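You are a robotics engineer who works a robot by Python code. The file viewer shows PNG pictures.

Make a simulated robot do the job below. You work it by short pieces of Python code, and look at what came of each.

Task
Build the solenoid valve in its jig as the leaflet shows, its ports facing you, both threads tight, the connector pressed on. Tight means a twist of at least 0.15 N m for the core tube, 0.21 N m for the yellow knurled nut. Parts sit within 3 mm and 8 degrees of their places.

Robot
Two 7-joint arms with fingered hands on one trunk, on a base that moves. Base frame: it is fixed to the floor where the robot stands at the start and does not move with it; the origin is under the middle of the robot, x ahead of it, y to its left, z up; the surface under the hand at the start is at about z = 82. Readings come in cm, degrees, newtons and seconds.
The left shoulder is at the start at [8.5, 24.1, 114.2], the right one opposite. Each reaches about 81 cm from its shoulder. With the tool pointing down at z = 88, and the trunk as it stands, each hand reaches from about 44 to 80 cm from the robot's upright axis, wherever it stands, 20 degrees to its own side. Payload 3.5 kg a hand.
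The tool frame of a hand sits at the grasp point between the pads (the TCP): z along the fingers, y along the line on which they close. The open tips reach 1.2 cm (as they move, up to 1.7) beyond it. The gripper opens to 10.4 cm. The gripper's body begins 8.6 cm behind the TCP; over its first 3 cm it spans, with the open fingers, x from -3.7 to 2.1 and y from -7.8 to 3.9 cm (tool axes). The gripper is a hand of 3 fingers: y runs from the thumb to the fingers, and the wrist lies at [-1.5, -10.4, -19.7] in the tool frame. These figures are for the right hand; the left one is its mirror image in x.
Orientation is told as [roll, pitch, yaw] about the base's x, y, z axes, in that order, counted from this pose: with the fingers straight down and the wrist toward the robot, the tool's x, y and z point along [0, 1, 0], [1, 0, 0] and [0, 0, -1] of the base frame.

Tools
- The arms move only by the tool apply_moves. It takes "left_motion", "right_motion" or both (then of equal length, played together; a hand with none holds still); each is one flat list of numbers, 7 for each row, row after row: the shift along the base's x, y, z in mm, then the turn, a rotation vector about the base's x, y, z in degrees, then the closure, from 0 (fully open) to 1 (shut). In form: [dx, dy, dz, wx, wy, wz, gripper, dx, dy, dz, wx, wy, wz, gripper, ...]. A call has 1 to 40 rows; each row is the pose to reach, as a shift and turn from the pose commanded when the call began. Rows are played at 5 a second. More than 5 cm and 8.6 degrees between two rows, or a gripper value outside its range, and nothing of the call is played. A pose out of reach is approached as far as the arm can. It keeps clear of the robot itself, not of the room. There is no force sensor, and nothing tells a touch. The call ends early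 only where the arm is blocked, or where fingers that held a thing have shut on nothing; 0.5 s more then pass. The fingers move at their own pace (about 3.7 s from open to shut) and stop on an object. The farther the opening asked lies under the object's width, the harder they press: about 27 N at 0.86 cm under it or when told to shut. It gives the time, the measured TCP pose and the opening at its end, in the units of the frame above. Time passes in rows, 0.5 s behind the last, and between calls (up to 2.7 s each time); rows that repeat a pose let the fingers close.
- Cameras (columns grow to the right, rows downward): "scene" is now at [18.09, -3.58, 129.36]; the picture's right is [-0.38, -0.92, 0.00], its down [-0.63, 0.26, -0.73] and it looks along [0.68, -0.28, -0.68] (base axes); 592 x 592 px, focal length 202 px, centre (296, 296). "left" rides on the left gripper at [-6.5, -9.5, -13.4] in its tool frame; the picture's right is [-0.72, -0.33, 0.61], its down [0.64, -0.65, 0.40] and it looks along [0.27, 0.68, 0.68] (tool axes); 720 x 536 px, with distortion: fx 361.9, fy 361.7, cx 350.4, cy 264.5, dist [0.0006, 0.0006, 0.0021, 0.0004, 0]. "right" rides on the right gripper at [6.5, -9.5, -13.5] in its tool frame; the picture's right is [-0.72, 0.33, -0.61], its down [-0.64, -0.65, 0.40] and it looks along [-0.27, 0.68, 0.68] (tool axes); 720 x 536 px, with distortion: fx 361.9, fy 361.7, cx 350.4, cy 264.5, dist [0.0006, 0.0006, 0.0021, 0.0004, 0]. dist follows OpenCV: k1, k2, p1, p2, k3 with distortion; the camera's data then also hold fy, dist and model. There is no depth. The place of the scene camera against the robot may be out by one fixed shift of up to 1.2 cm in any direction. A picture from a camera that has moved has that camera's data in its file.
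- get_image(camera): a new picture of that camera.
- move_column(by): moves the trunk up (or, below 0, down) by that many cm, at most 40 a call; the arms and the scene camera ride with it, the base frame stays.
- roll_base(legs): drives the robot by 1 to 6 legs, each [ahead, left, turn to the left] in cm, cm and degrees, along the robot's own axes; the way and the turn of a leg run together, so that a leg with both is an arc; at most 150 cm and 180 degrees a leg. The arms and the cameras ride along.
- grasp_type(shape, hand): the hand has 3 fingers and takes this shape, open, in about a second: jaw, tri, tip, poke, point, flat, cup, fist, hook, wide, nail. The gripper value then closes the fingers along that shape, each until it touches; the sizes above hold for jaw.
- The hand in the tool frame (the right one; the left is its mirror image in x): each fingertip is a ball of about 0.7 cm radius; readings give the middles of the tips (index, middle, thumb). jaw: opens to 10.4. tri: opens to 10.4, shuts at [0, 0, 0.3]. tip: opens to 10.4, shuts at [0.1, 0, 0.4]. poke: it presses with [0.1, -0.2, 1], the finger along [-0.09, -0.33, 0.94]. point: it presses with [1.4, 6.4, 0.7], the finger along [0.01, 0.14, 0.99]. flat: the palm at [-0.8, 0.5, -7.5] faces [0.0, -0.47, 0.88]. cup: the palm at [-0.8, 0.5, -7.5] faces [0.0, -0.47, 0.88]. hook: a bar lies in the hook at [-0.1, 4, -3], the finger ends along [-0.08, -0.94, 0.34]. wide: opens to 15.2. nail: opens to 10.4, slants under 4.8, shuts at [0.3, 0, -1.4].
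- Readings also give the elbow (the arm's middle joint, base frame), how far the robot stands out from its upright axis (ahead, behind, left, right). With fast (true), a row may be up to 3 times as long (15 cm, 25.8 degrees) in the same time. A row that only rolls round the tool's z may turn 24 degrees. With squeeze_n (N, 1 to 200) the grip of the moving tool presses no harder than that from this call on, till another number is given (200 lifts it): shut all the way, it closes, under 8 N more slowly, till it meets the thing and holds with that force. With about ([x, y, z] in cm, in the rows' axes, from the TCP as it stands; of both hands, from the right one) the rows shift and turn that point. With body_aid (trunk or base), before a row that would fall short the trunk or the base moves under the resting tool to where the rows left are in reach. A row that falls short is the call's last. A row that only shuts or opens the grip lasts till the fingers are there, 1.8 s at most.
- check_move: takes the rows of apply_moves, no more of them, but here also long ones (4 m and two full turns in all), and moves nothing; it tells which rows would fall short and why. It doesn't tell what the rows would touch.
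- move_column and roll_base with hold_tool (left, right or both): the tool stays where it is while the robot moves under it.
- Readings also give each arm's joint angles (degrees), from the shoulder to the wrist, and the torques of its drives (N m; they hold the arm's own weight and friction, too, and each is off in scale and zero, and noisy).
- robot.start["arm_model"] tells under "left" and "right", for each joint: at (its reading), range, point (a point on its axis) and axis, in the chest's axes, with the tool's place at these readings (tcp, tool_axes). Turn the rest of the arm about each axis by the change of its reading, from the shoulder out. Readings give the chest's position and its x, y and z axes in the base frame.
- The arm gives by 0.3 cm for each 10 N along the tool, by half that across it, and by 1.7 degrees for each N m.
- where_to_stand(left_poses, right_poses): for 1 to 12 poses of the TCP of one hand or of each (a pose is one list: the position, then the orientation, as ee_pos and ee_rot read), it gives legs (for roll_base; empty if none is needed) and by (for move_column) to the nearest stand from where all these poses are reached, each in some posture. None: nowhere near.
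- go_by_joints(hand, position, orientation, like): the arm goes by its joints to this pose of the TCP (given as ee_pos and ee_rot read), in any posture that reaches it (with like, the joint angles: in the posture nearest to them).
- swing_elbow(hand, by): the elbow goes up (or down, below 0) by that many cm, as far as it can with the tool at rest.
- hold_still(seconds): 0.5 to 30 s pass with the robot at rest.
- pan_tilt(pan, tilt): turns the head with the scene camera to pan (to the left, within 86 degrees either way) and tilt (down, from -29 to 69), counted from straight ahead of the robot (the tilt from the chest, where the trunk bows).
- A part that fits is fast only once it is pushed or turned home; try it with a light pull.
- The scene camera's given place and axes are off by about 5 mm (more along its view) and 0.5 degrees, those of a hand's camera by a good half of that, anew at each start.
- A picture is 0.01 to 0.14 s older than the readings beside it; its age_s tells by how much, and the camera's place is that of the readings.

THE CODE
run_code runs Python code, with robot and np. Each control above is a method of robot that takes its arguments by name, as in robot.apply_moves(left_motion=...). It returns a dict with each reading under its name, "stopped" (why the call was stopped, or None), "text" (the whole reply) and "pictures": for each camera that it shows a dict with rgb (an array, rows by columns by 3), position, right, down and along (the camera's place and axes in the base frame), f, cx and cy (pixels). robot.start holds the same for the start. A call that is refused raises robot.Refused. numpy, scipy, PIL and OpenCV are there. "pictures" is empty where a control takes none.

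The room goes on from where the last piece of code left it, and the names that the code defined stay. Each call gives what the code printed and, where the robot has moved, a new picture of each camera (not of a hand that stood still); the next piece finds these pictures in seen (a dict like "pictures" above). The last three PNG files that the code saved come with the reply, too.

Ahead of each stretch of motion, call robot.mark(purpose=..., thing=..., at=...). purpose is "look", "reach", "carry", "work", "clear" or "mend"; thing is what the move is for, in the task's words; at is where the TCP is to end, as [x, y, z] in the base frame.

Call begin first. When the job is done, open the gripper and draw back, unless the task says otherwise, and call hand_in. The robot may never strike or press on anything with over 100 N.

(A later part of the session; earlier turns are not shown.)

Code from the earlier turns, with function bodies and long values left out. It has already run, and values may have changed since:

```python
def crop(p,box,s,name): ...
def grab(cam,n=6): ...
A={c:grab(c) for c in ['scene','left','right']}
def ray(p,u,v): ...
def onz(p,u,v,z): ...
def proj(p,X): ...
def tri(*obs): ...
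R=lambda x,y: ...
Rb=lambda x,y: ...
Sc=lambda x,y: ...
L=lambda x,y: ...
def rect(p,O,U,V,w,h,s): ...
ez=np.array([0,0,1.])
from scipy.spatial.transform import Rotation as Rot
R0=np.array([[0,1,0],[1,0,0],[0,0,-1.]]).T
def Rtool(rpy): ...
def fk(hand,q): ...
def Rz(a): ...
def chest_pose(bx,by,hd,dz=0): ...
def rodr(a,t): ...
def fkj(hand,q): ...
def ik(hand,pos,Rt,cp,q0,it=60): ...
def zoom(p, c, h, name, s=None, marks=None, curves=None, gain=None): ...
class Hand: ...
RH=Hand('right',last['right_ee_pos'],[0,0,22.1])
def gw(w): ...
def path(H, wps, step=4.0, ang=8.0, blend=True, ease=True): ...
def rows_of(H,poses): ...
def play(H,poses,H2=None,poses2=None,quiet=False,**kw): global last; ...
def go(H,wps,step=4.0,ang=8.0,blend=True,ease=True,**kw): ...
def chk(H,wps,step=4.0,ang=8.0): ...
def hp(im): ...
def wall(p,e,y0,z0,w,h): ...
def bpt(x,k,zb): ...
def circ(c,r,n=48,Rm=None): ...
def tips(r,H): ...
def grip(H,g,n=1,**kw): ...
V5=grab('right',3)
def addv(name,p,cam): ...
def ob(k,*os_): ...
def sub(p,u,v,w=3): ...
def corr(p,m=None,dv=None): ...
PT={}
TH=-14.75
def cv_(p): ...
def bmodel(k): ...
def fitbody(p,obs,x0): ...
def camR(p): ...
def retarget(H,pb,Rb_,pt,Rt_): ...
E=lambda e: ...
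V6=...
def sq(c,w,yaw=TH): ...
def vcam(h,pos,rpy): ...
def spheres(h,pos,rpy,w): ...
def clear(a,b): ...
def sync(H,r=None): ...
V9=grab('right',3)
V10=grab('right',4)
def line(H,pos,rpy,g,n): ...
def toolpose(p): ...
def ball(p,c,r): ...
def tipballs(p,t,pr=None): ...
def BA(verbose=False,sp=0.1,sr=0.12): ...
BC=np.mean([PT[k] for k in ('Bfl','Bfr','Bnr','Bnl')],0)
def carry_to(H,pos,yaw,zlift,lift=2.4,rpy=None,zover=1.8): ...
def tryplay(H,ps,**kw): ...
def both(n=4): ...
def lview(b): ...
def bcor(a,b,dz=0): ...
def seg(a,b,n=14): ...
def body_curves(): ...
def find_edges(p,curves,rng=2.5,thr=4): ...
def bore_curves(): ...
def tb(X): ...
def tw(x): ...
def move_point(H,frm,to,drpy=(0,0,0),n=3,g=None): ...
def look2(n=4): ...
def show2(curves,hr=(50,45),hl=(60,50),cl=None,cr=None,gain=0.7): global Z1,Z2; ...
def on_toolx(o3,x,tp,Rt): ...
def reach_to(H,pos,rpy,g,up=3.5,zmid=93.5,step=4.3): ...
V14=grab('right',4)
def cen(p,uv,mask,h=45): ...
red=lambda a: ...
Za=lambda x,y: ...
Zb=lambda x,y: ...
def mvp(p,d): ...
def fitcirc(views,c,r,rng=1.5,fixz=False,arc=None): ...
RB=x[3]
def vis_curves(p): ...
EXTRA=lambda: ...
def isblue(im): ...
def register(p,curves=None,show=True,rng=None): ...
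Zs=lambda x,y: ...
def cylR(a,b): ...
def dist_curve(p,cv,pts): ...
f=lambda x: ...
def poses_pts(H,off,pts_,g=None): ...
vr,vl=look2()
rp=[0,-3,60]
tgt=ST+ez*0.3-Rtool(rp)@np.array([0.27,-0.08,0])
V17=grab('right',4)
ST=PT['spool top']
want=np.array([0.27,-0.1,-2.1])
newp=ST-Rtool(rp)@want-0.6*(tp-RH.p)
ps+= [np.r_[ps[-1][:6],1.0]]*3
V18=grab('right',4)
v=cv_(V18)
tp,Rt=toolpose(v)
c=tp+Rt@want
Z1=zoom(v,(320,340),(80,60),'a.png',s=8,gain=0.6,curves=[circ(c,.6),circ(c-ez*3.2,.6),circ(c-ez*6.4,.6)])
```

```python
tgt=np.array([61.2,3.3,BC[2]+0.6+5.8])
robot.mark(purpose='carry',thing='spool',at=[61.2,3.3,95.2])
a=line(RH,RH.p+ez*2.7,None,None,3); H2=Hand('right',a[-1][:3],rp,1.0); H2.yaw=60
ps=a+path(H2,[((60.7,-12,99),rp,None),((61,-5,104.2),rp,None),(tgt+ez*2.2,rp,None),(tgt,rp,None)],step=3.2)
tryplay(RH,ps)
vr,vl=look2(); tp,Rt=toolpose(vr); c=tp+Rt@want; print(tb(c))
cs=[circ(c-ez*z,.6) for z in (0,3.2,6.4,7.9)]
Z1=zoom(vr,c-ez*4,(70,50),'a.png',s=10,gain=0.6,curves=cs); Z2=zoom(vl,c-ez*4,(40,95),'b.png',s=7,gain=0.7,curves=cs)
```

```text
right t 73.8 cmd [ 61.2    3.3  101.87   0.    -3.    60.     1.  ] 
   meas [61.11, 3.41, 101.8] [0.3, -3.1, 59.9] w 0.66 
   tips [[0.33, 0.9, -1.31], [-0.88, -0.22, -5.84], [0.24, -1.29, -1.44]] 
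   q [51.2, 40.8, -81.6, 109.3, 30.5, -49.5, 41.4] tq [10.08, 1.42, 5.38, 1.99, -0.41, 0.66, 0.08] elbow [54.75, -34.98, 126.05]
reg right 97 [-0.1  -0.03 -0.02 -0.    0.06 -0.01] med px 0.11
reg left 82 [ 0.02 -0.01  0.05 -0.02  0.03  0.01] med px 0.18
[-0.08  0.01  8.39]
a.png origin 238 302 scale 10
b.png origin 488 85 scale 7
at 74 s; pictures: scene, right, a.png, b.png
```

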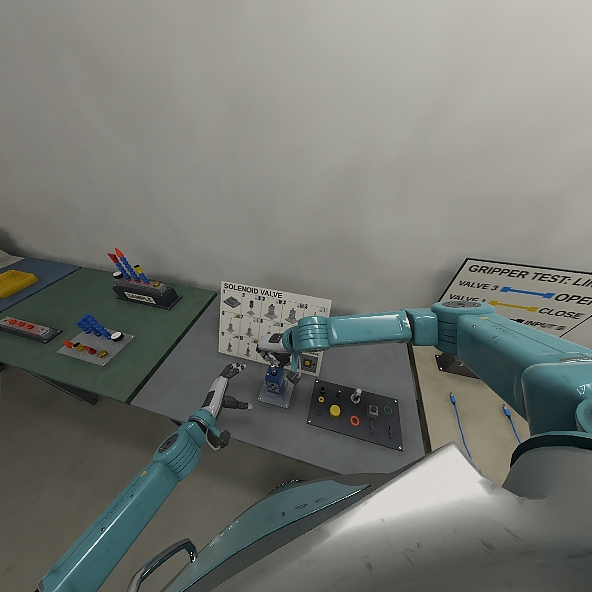

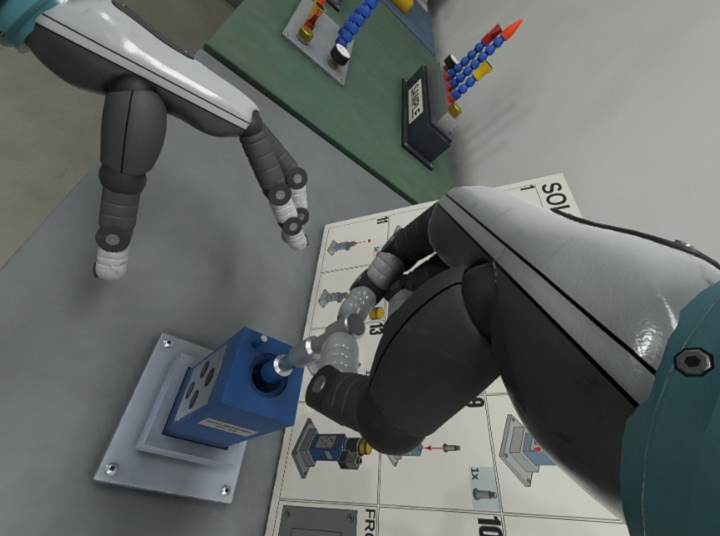

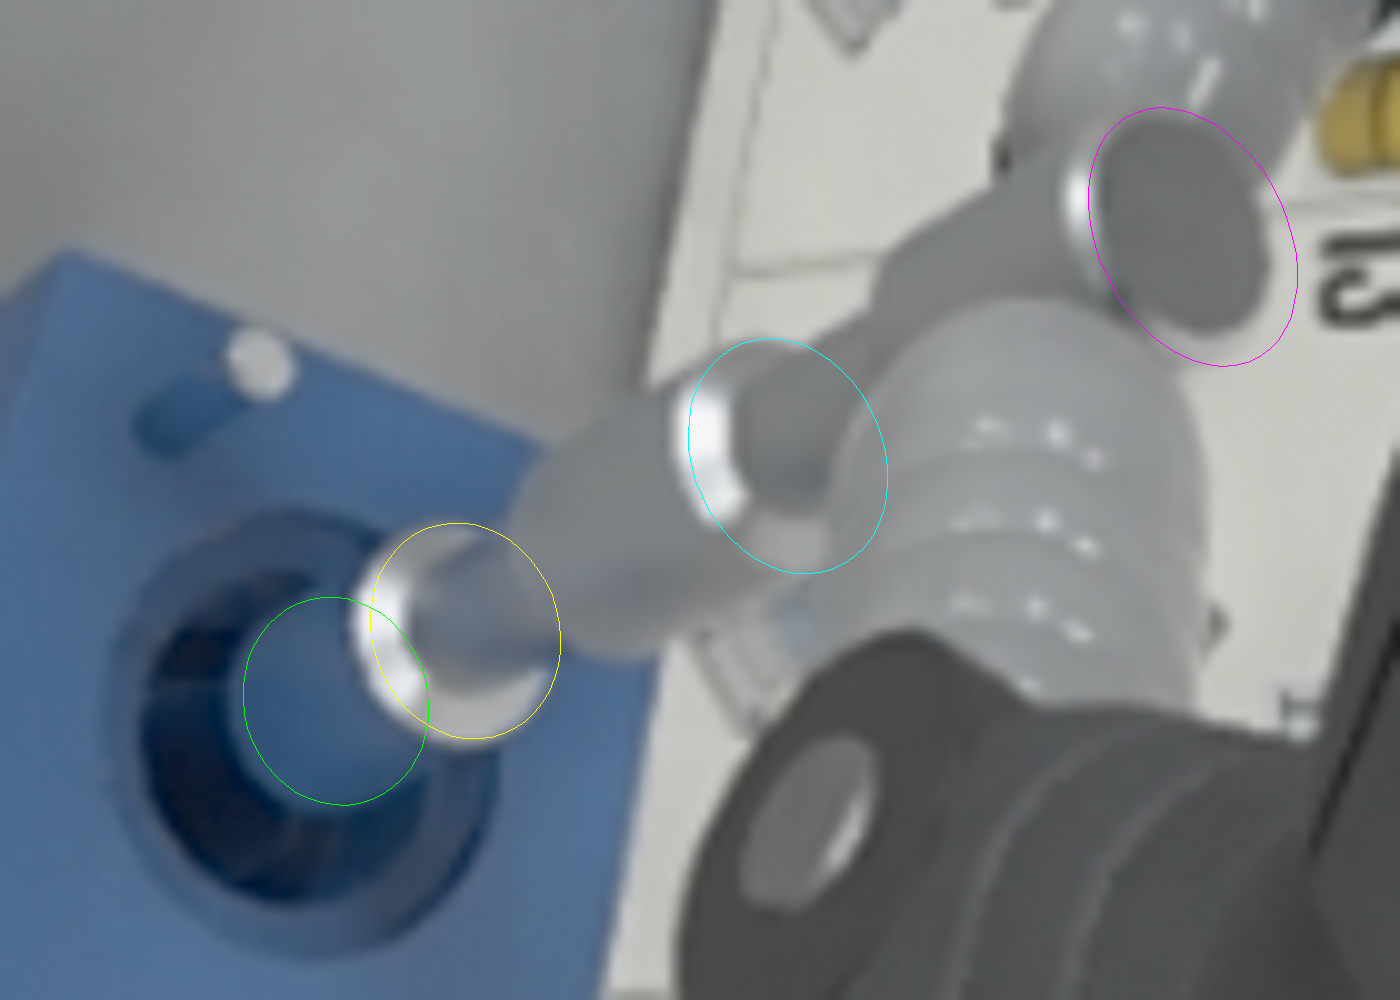

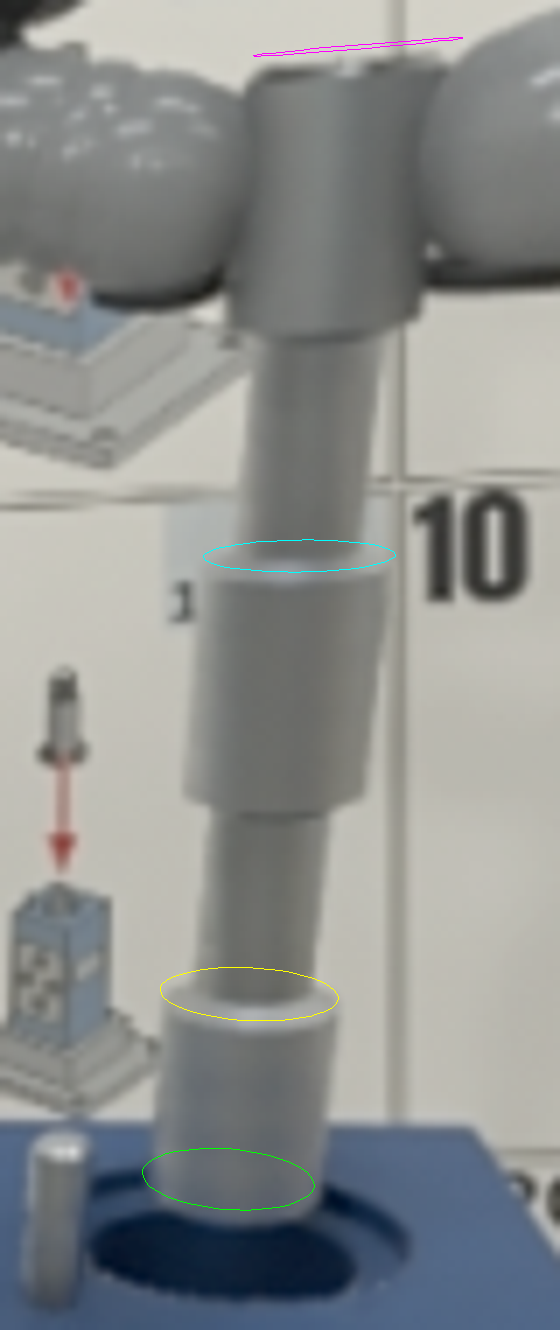

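```python
T_=tri(Z1(1179,229),Z2(348,62)); M_=tri(Z1(457,634),Z2(253,1005)); B_=tri(Z1(328,706),Z2(236,1191))
for k in (T_,M_,B_): print(tb(k[0]),k[1])
def plumb(H,top,bot,to,n=3,frac=1.0):
    ax=(top-bot)/np.linalg.norm(top-bot); dR=Rot.from_rotvec(np.cross(ax,ez)*frac).as_matrix()
    e=Rot.from_matrix(dR@H.R@R0.T).as_euler('xyz',degrees=True); e[2]+=360*np.round((H.yaw-e[2])/360)
    return line(H,np.asarray(to)+dR@(H.p-bot),e,None,n)
play(RH,plumb(RH,T_[0],B_[0],tw([0,0,-1.05])))
vr,vl=look2(); L_=T_[0][2]-B_[0][2]; c=tw([0,0,L_-1.05])
cs=[circ(c-ez*z,.6) for z in (0,3.2,T_[0][2]-M_[0][2],L_)]
Z1=zoom(vr,c-ez*4,(70,50),'a.png',s=10,gain=0.6,curves=cs); Z2=zoom(vl,c-ez*4,(40,95),'b.png',s=7,gain=0.7,curves=cs)
```

```text
[-0.11  0.06  8.31] [0.0, 0.0]
[-0.1  -0.01  1.91] [0.01, 0.01]
[-0.11 -0.03  0.41] [0.02, 0.02]
right t 74.7 cmd [ 61.3    3.23 100.4    0.2   -3.64  59.99   1.  ] 
   meas [61.29, 3.21, 100.35] [0.2, -3.9, 59.9] w 0.66 
   tips [[0.33, 0.9, -1.31], [-0.88, -0.22, -5.84], [0.24, -1.29, -1.44]] 
   q [49.2, 40.5, -81.7, 107.6, 28.1, -47.3, 41.6] tq [10.19, 1.01, 5.14, 1.99, -0.41, 0.7, 0.07] elbow [54.35, -34.71, 125.37]
reg right 88 [-0.   -0.02  0.02 -0.01  0.    0.  ] med px 0.12
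reg left 76 [ 0.02 -0.01  0.04 -0.01  0.02  0.  ] med px 0.2
a.png origin 236 301 scale 10
b.png origin 485 115 scale 7
at 75 s; pictures: scene, right, a.png, b.png
```

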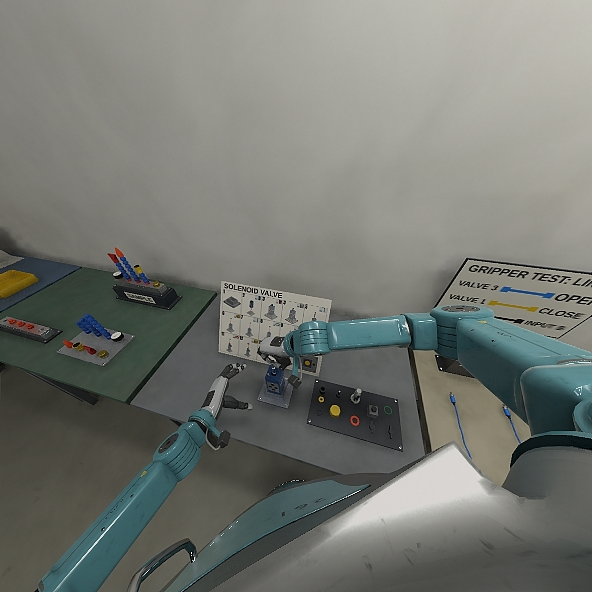

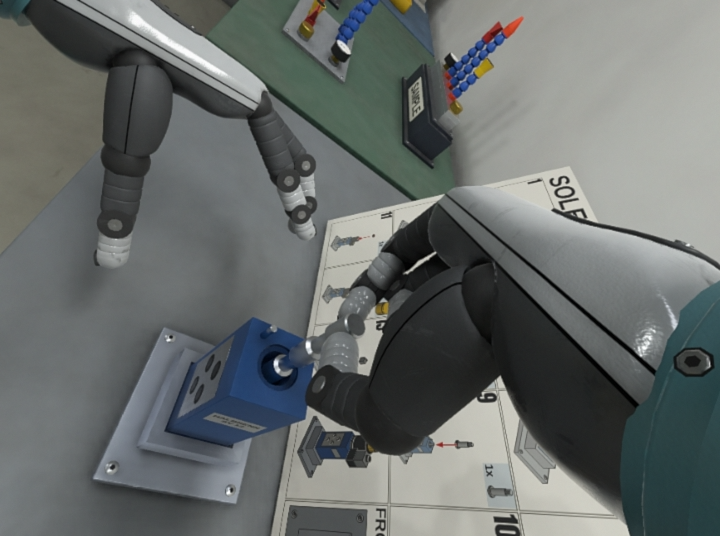

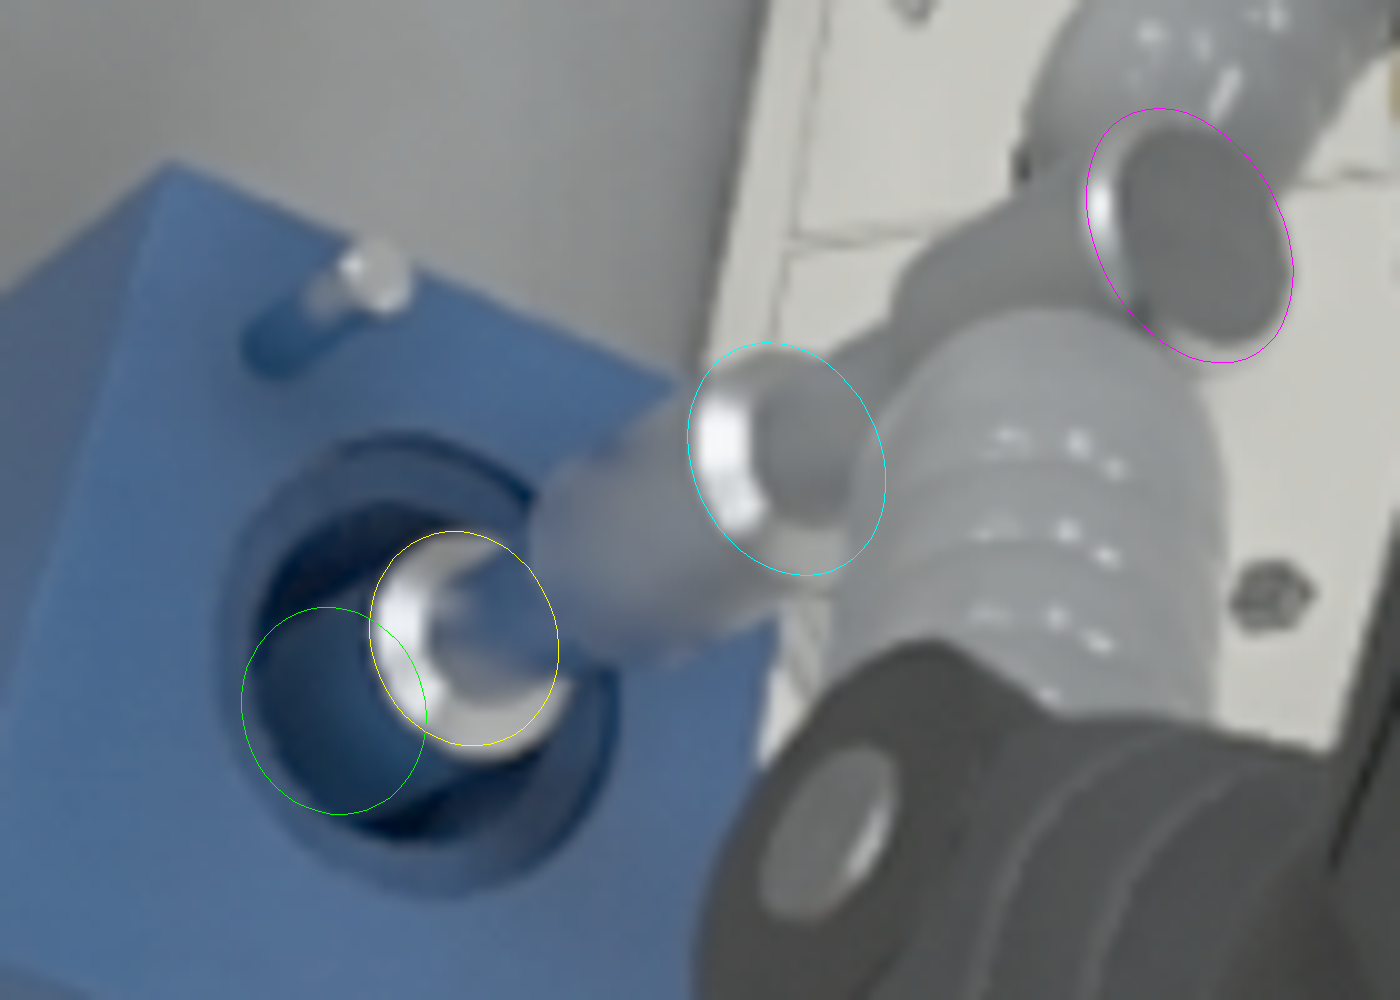

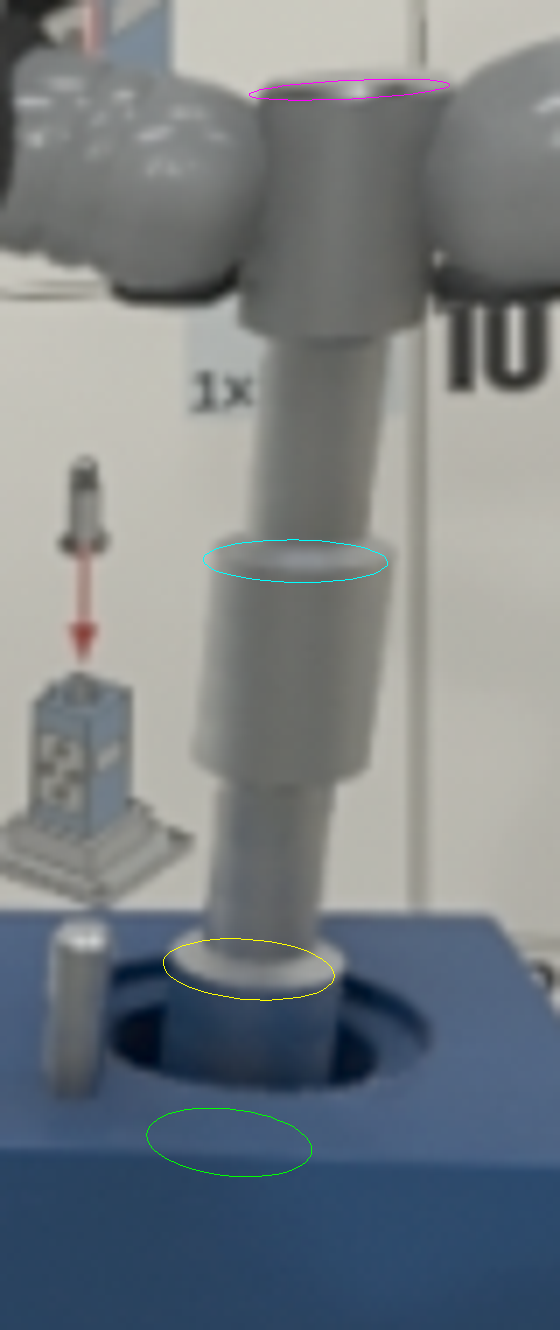

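```python
M2=tri(Z1(476,644),Z2(256,963)); print(tb(M2[0]))
p0=RH.p+Rz(TH)@np.array([-0.03,0.04,0]); e=RH.rpy()
play(RH,[np.r_[p0-ez*z,e,1.0] for z in (0.15,0.3,0.45,0.6,0.75)])
vr,vl=look2(); c=tw([0,0,L_-1.05-0.72])
cs=[circ(c-ez*z,.6) for z in (0,3.2,T_[0][2]-M_[0][2])]
Z1=zoom(vr,c-ez*4,(70,50),'a.png',s=10,gain=0.6,curves=cs); Z2=zoom(vl,c-ez*3.5,(40,85),'b.png',s=7,gain=0.7,curves=cs)
```

```text
[ 0.04 -0.05  0.49]
right t 76.1 cmd [61.28  3.28 99.65  0.2  -3.64 59.99  1.  ] 
   meas [61.34, 3.27, 99.77] [0.1, -3.8, 60.0] w 0.66 
   tips [[0.33, 0.9, -1.31], [-0.88, -0.22, -5.84], [0.24, -1.29, -1.44]] 
   q [48.6, 40.0, -81.8, 106.3, 27.4, -46.4, 41.5] tq [10.08, 1.06, 5.26, 1.91, -0.35, 0.68, 0.01] elbow [54.17, -34.58, 124.97]
reg right 86 [-0.05 -0.02 -0.07 -0.01  0.05 -0.  ] med px 0.16
reg left 73 [ 0.01  0.01  0.05 -0.01  0.02  0.01] med px 0.17
a.png origin 234 303 scale 10
b.png origin 485 129 scale 7
at 76 s; pictures: scene, right, a.png, b.png
```

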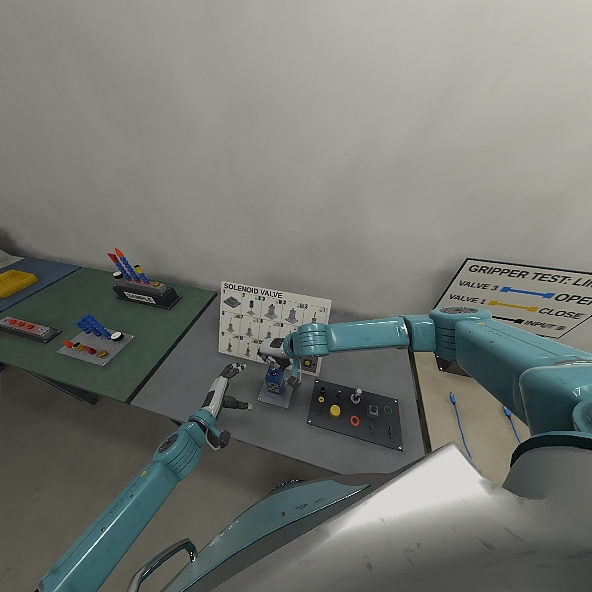

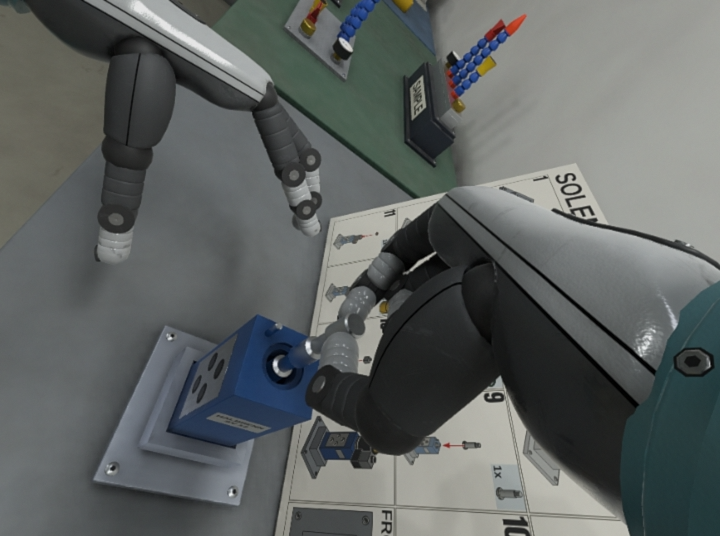

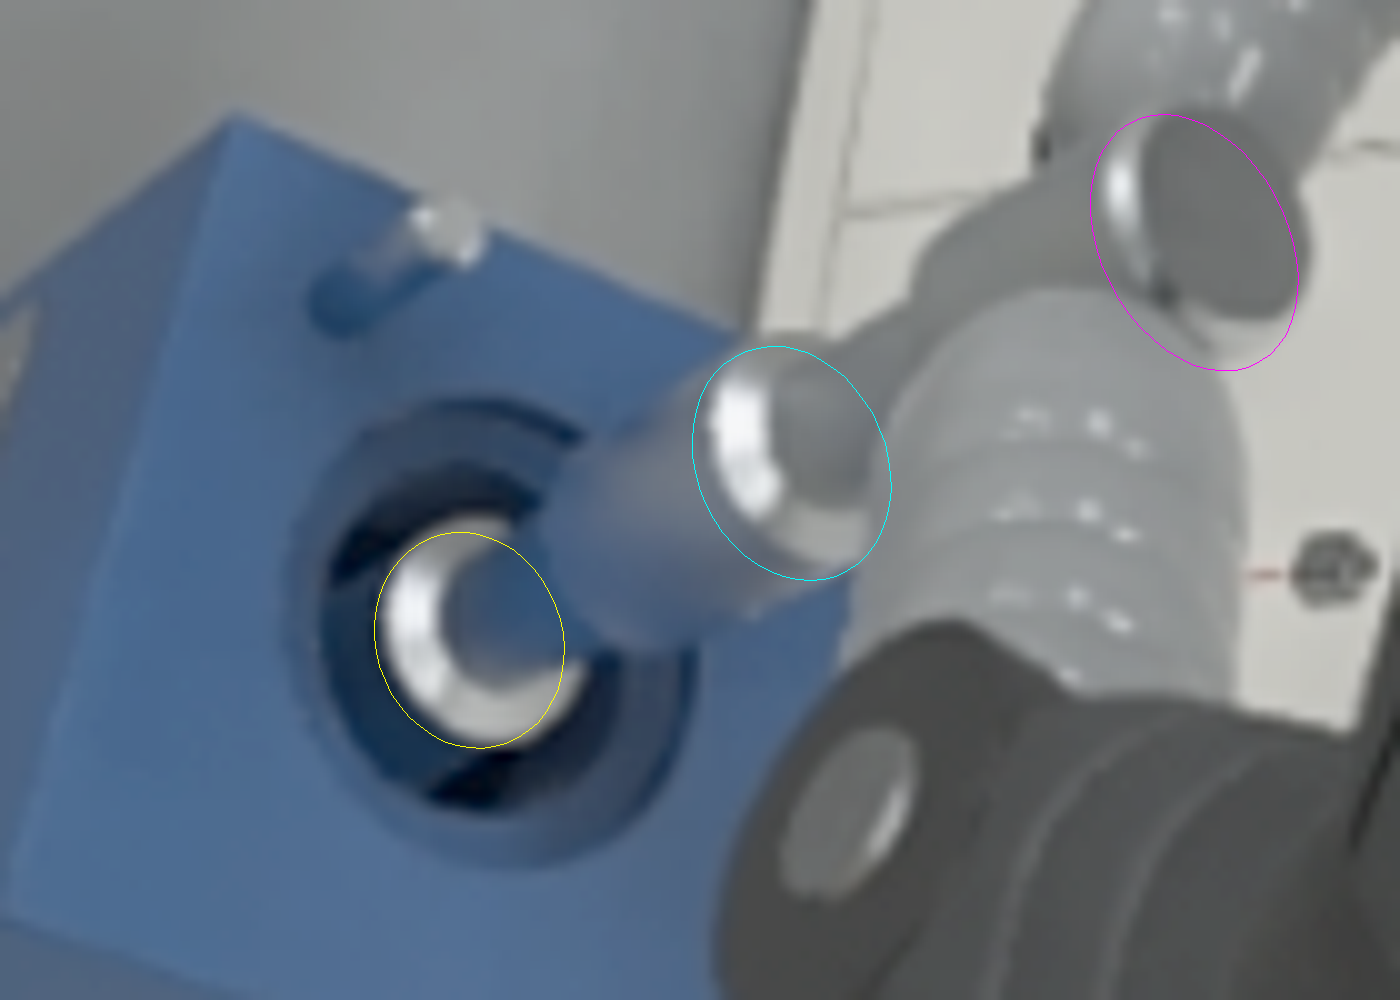

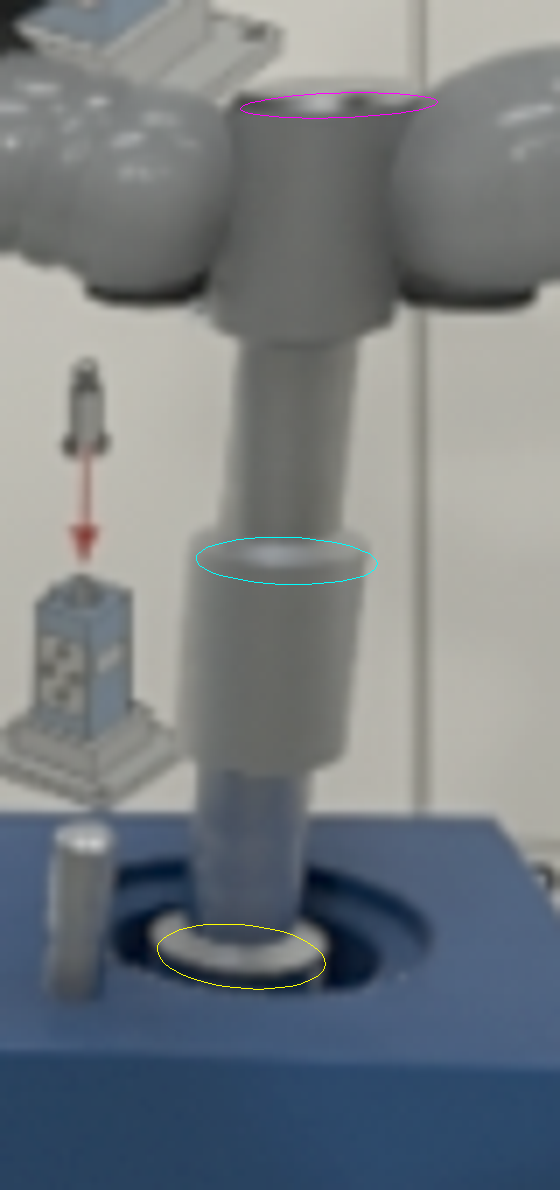

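```python
print(tb(tri(Z1(485,630),Z2(239,946))[0]))
play(RH,line(RH,RH.p+Rz(TH)@np.array([-0.02,-0.03,0])-ez*4.5,None,None,9),squeeze_n=4)
vr,vl=look2(); c=tw([0,0,L_-1.05-0.66-4.5])
show2([circ(c,.6),circ(c-ez*1.5,.6)])
```

```text
[ 0.02  0.02 -0.19]
right t 78.2 cmd [61.25  3.26 95.15  0.2  -3.64 59.99  1.  ] 
   meas [61.26, 3.25, 95.18] [0.2, -3.8, 60.0] w 0.66 
   tips [[0.3, 0.89, -1.33], [-0.93, -0.3, -5.61], [0.24, -1.29, -1.44]] 
   q [45.3, 37.3, -83.7, 98.8, 23.0, -40.3, 42.5] tq [9.92, 1.02, 4.77, 2.32, -0.39, 0.67, 0.05] elbow [53.04, -33.67, 123.36]
reg right 60 [-0.01  0.07  0.03  0.04  0.   -0.01] med px 0.24
reg left 57 [-0.01  0.01  0.01  0.01 -0.01 -0.  ] med px 0.18
a.png origin 306 280 scale 11
b.png origin 462 180 scale 10
at 78 s; pictures: scene, right, a.png, b.png
```

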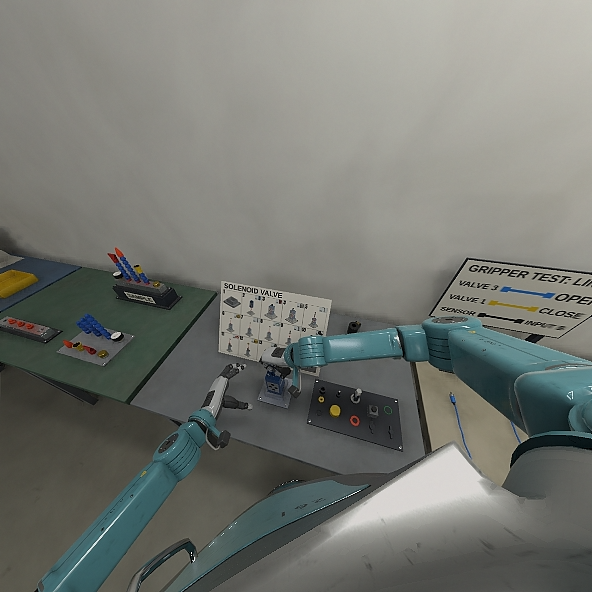

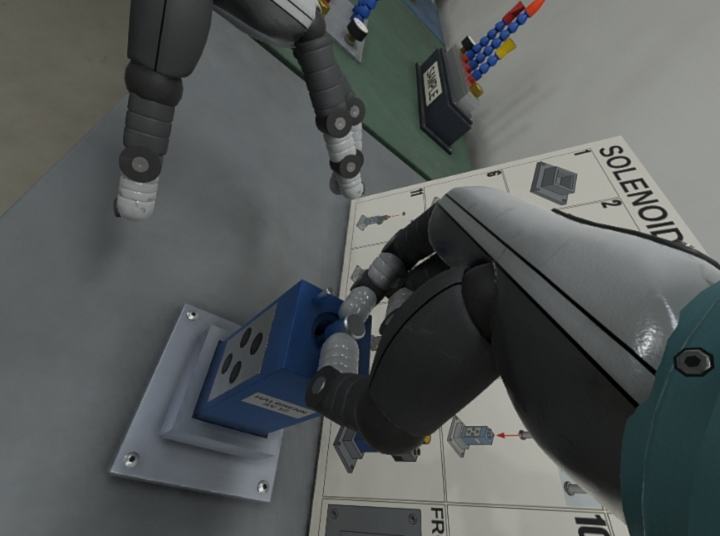

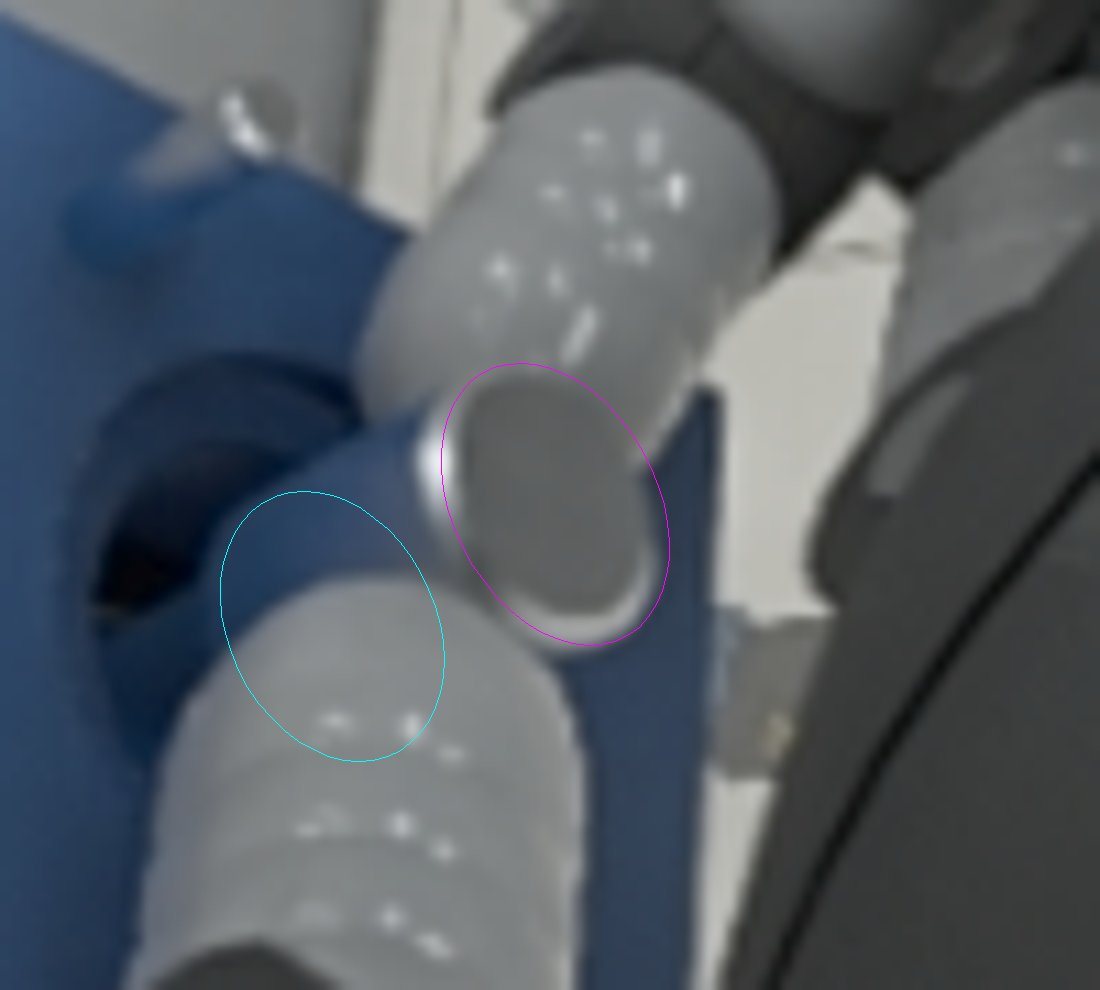

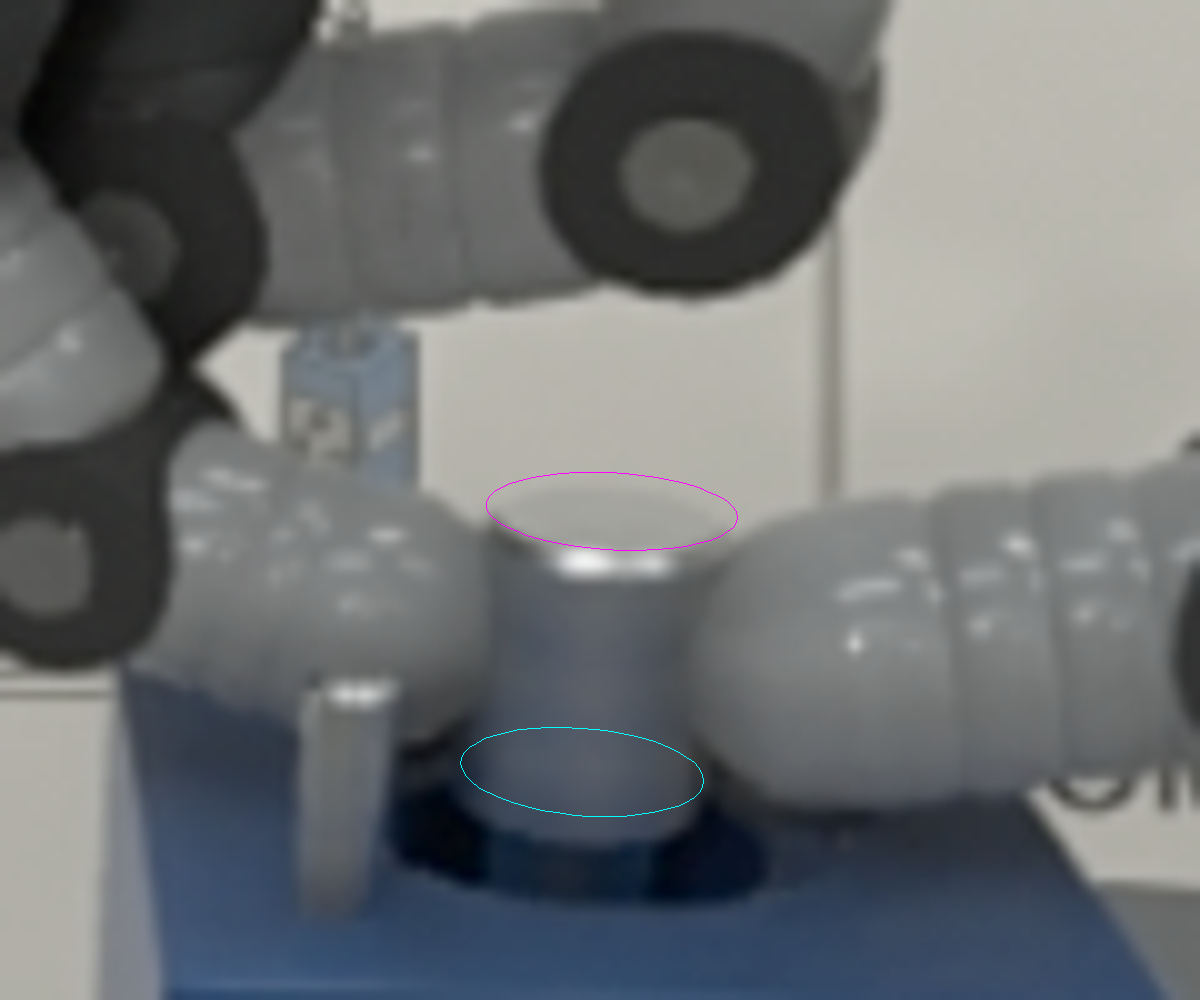

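```python
robot.mark(purpose='clear',thing='spool',at=[61.2,3.2,99.5])
ps=[np.r_[RH.p,RH.rpy(),0.82]]+line(RH,RH.p+ez*4.5,[0,-3,60],0.72,3)
play(RH,ps)
vr,vl=look2(6)
Z1=zoom(vr,BC-ez*.7,32,'a.png',gain=0.5); Z2=zoom(vr,BC-ez*.7,32,'b.png',gain=0.5,curves=[circ(BC-ez*1.4,.6),circ(BC-ez*1.4,RB)])
```

```text
right t 80.3 cmd [61.25  3.26 99.65  0.   -3.   60.    0.72] 
   meas [61.29, 3.23, 99.6] [0.3, -3.2, 60.0] w 2.95 
   tips [[0.19, 2.2, -1.38], [-0.9, -0.43, -4.66], [0.22, -2.27, -1.48]] 
   q [49.3, 39.9, -82.4, 106.2, 28.3, -46.7, 41.6] tq [10.62, 1.61, 5.17, 2.07, -0.2, 0.47, -0.03] elbow [54.36, -34.78, 125.03]
reg right 94 [ 0.01  0.   -0.07 -0.01  0.03  0.  ] med px 0.1
reg left 81 [ 0.    0.01  0.05 -0.02  0.02  0.02] med px 0.11
a.png origin 247 334 scale 15
b.png origin 247 334 scale 15
at 80 s; pictures: scene, right, a.png, b.png
```

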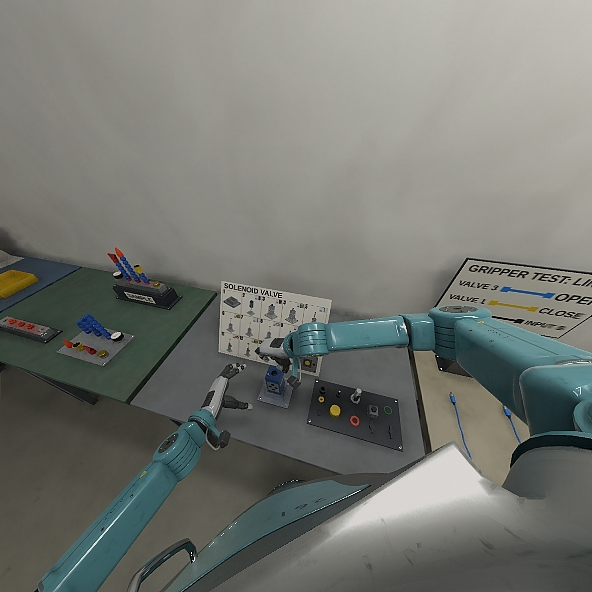

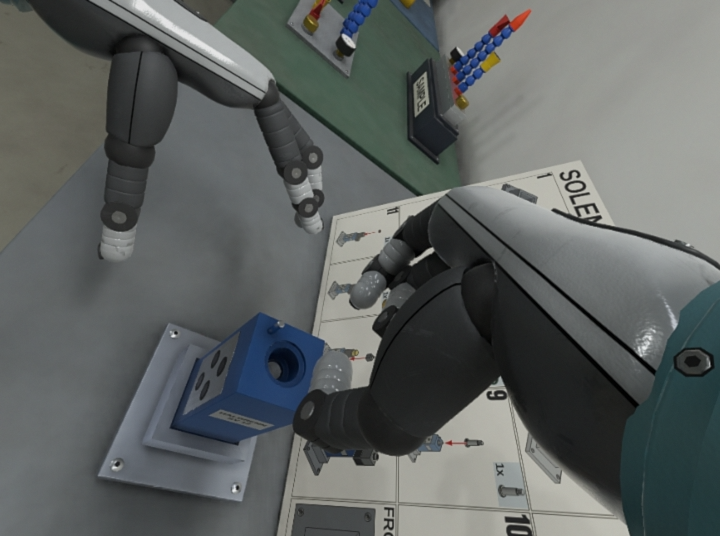

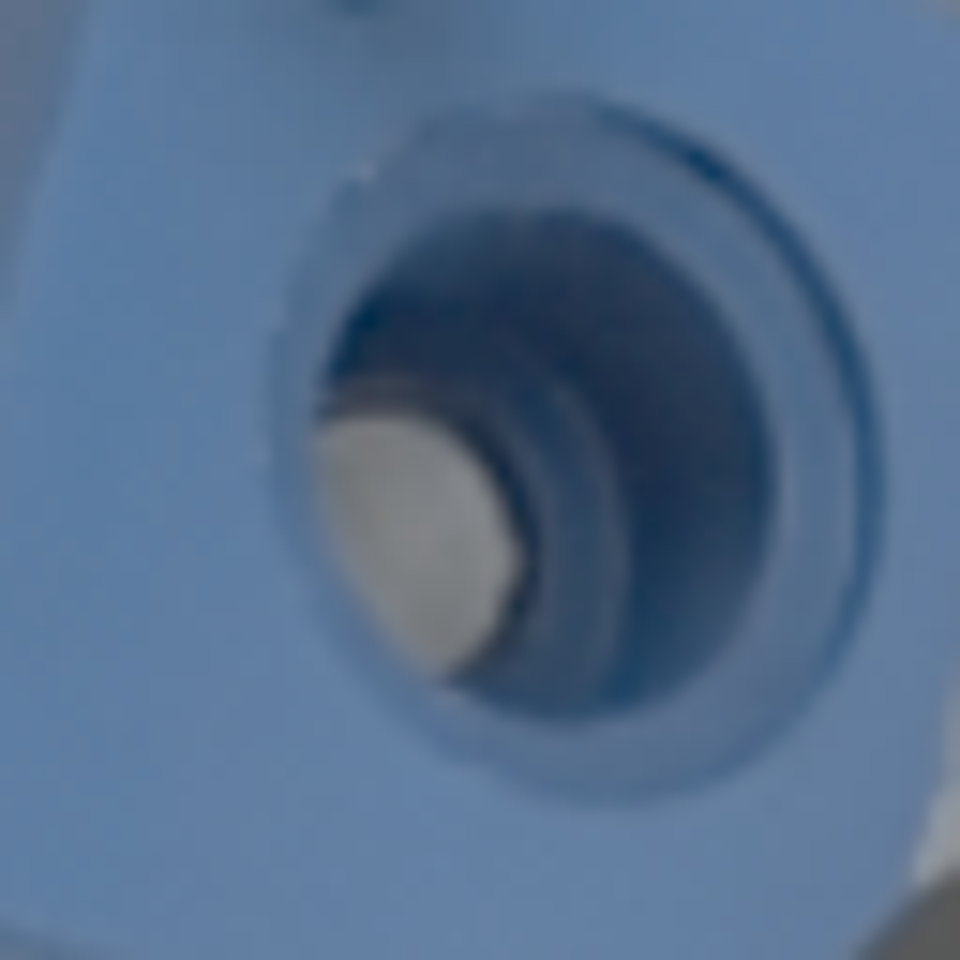

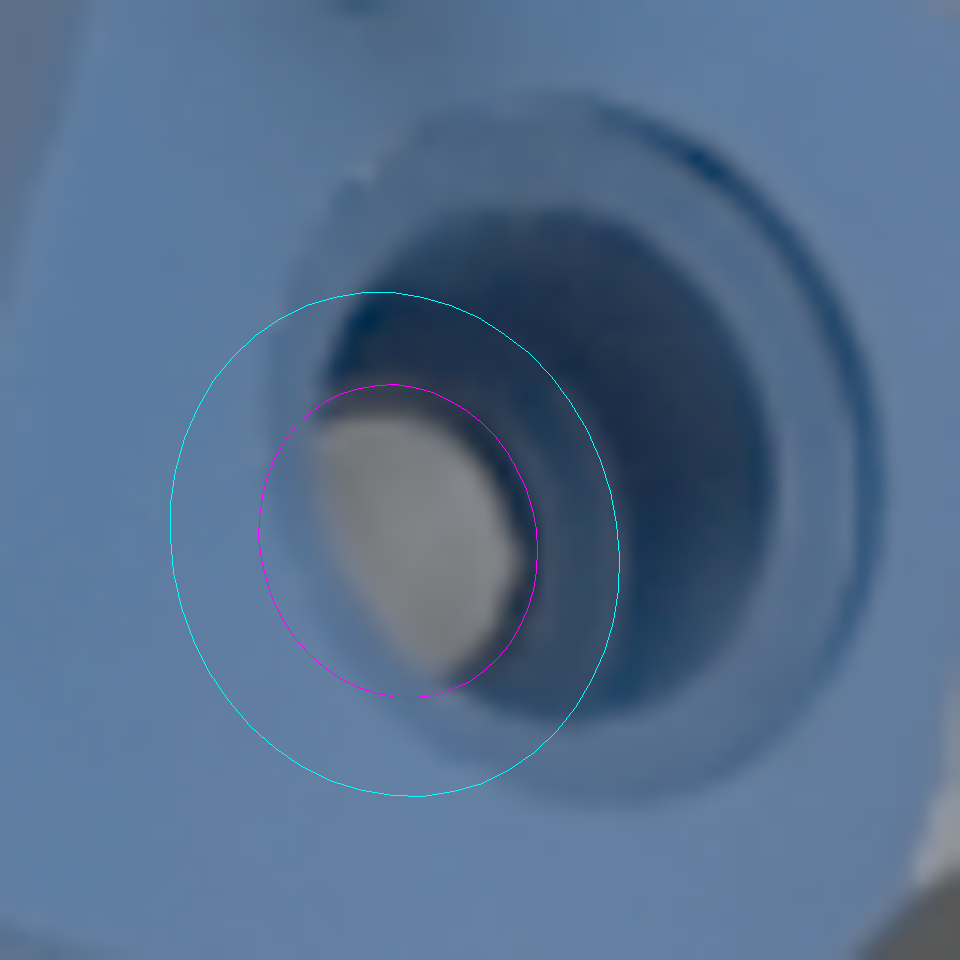

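```python
views=[cv_(V17),cv_(V5),cv_(V6),cv_(V9)]
x,e=fitcirc(views,PT['brass'],0.93); print('brass',x,e); BR=x
xh,e=fitcirc(views,PT['brass'],0.3); print('hole',xh,e)
yel=lambda a:(a[...,0]>140)&(a[...,0]-a[...,2]>80)
x,e=fitcirc([cv_(V17),cv_(V14),cv_(V10),cv_(V6),cv_(A['right'])],PT['nut'],1.85,rng=4); print('nut',x,e); NUT=x
v=cv_(V17)
Z1=zoom(v,(170,420),(105,90),'a.png',s=6,gain=0.7,curves=[circ(BR[:3],BR[3]),circ(BR[:3]-ez*.6,BR[3]),circ(NUT[:3],NUT[3]),circ(np.r_[NUT[:2],82.72],NUT[3])])
Z2=zoom(cv_(V6),BR[:3],25,'b.png',gain=0.5,curves=[circ(BR[:3],BR[3]),circ(BR[:3]-ez*.6,BR[3])])
Z3=zoom(cv_(V14),(60,140),(70,110),'c.png',s=5,gain=0.6,curves=[circ(NUT[:3],NUT[3]),circ(np.r_[NUT[:2],82.72],NUT[3]),circ(PT['pin top'],.25),circ(np.r_[PT['pin top'][:2],82.72],.7),circ(np.r_[PT['pin top'][:2],83.7],.7)])
```

```text
brass [ 57.43 -12.28  83.44   0.92] 0.2
hole [ 57.43 -12.29  83.43   0.33] 0.29
nut [ 53.64 -16.39  84.69   1.63] 0.18
a.png origin 65 330 scale 6
b.png origin 310 451 scale 20
c.png origin -10 30 scale 5
at 80 s; pictures: a.png, b.png, c.png
```

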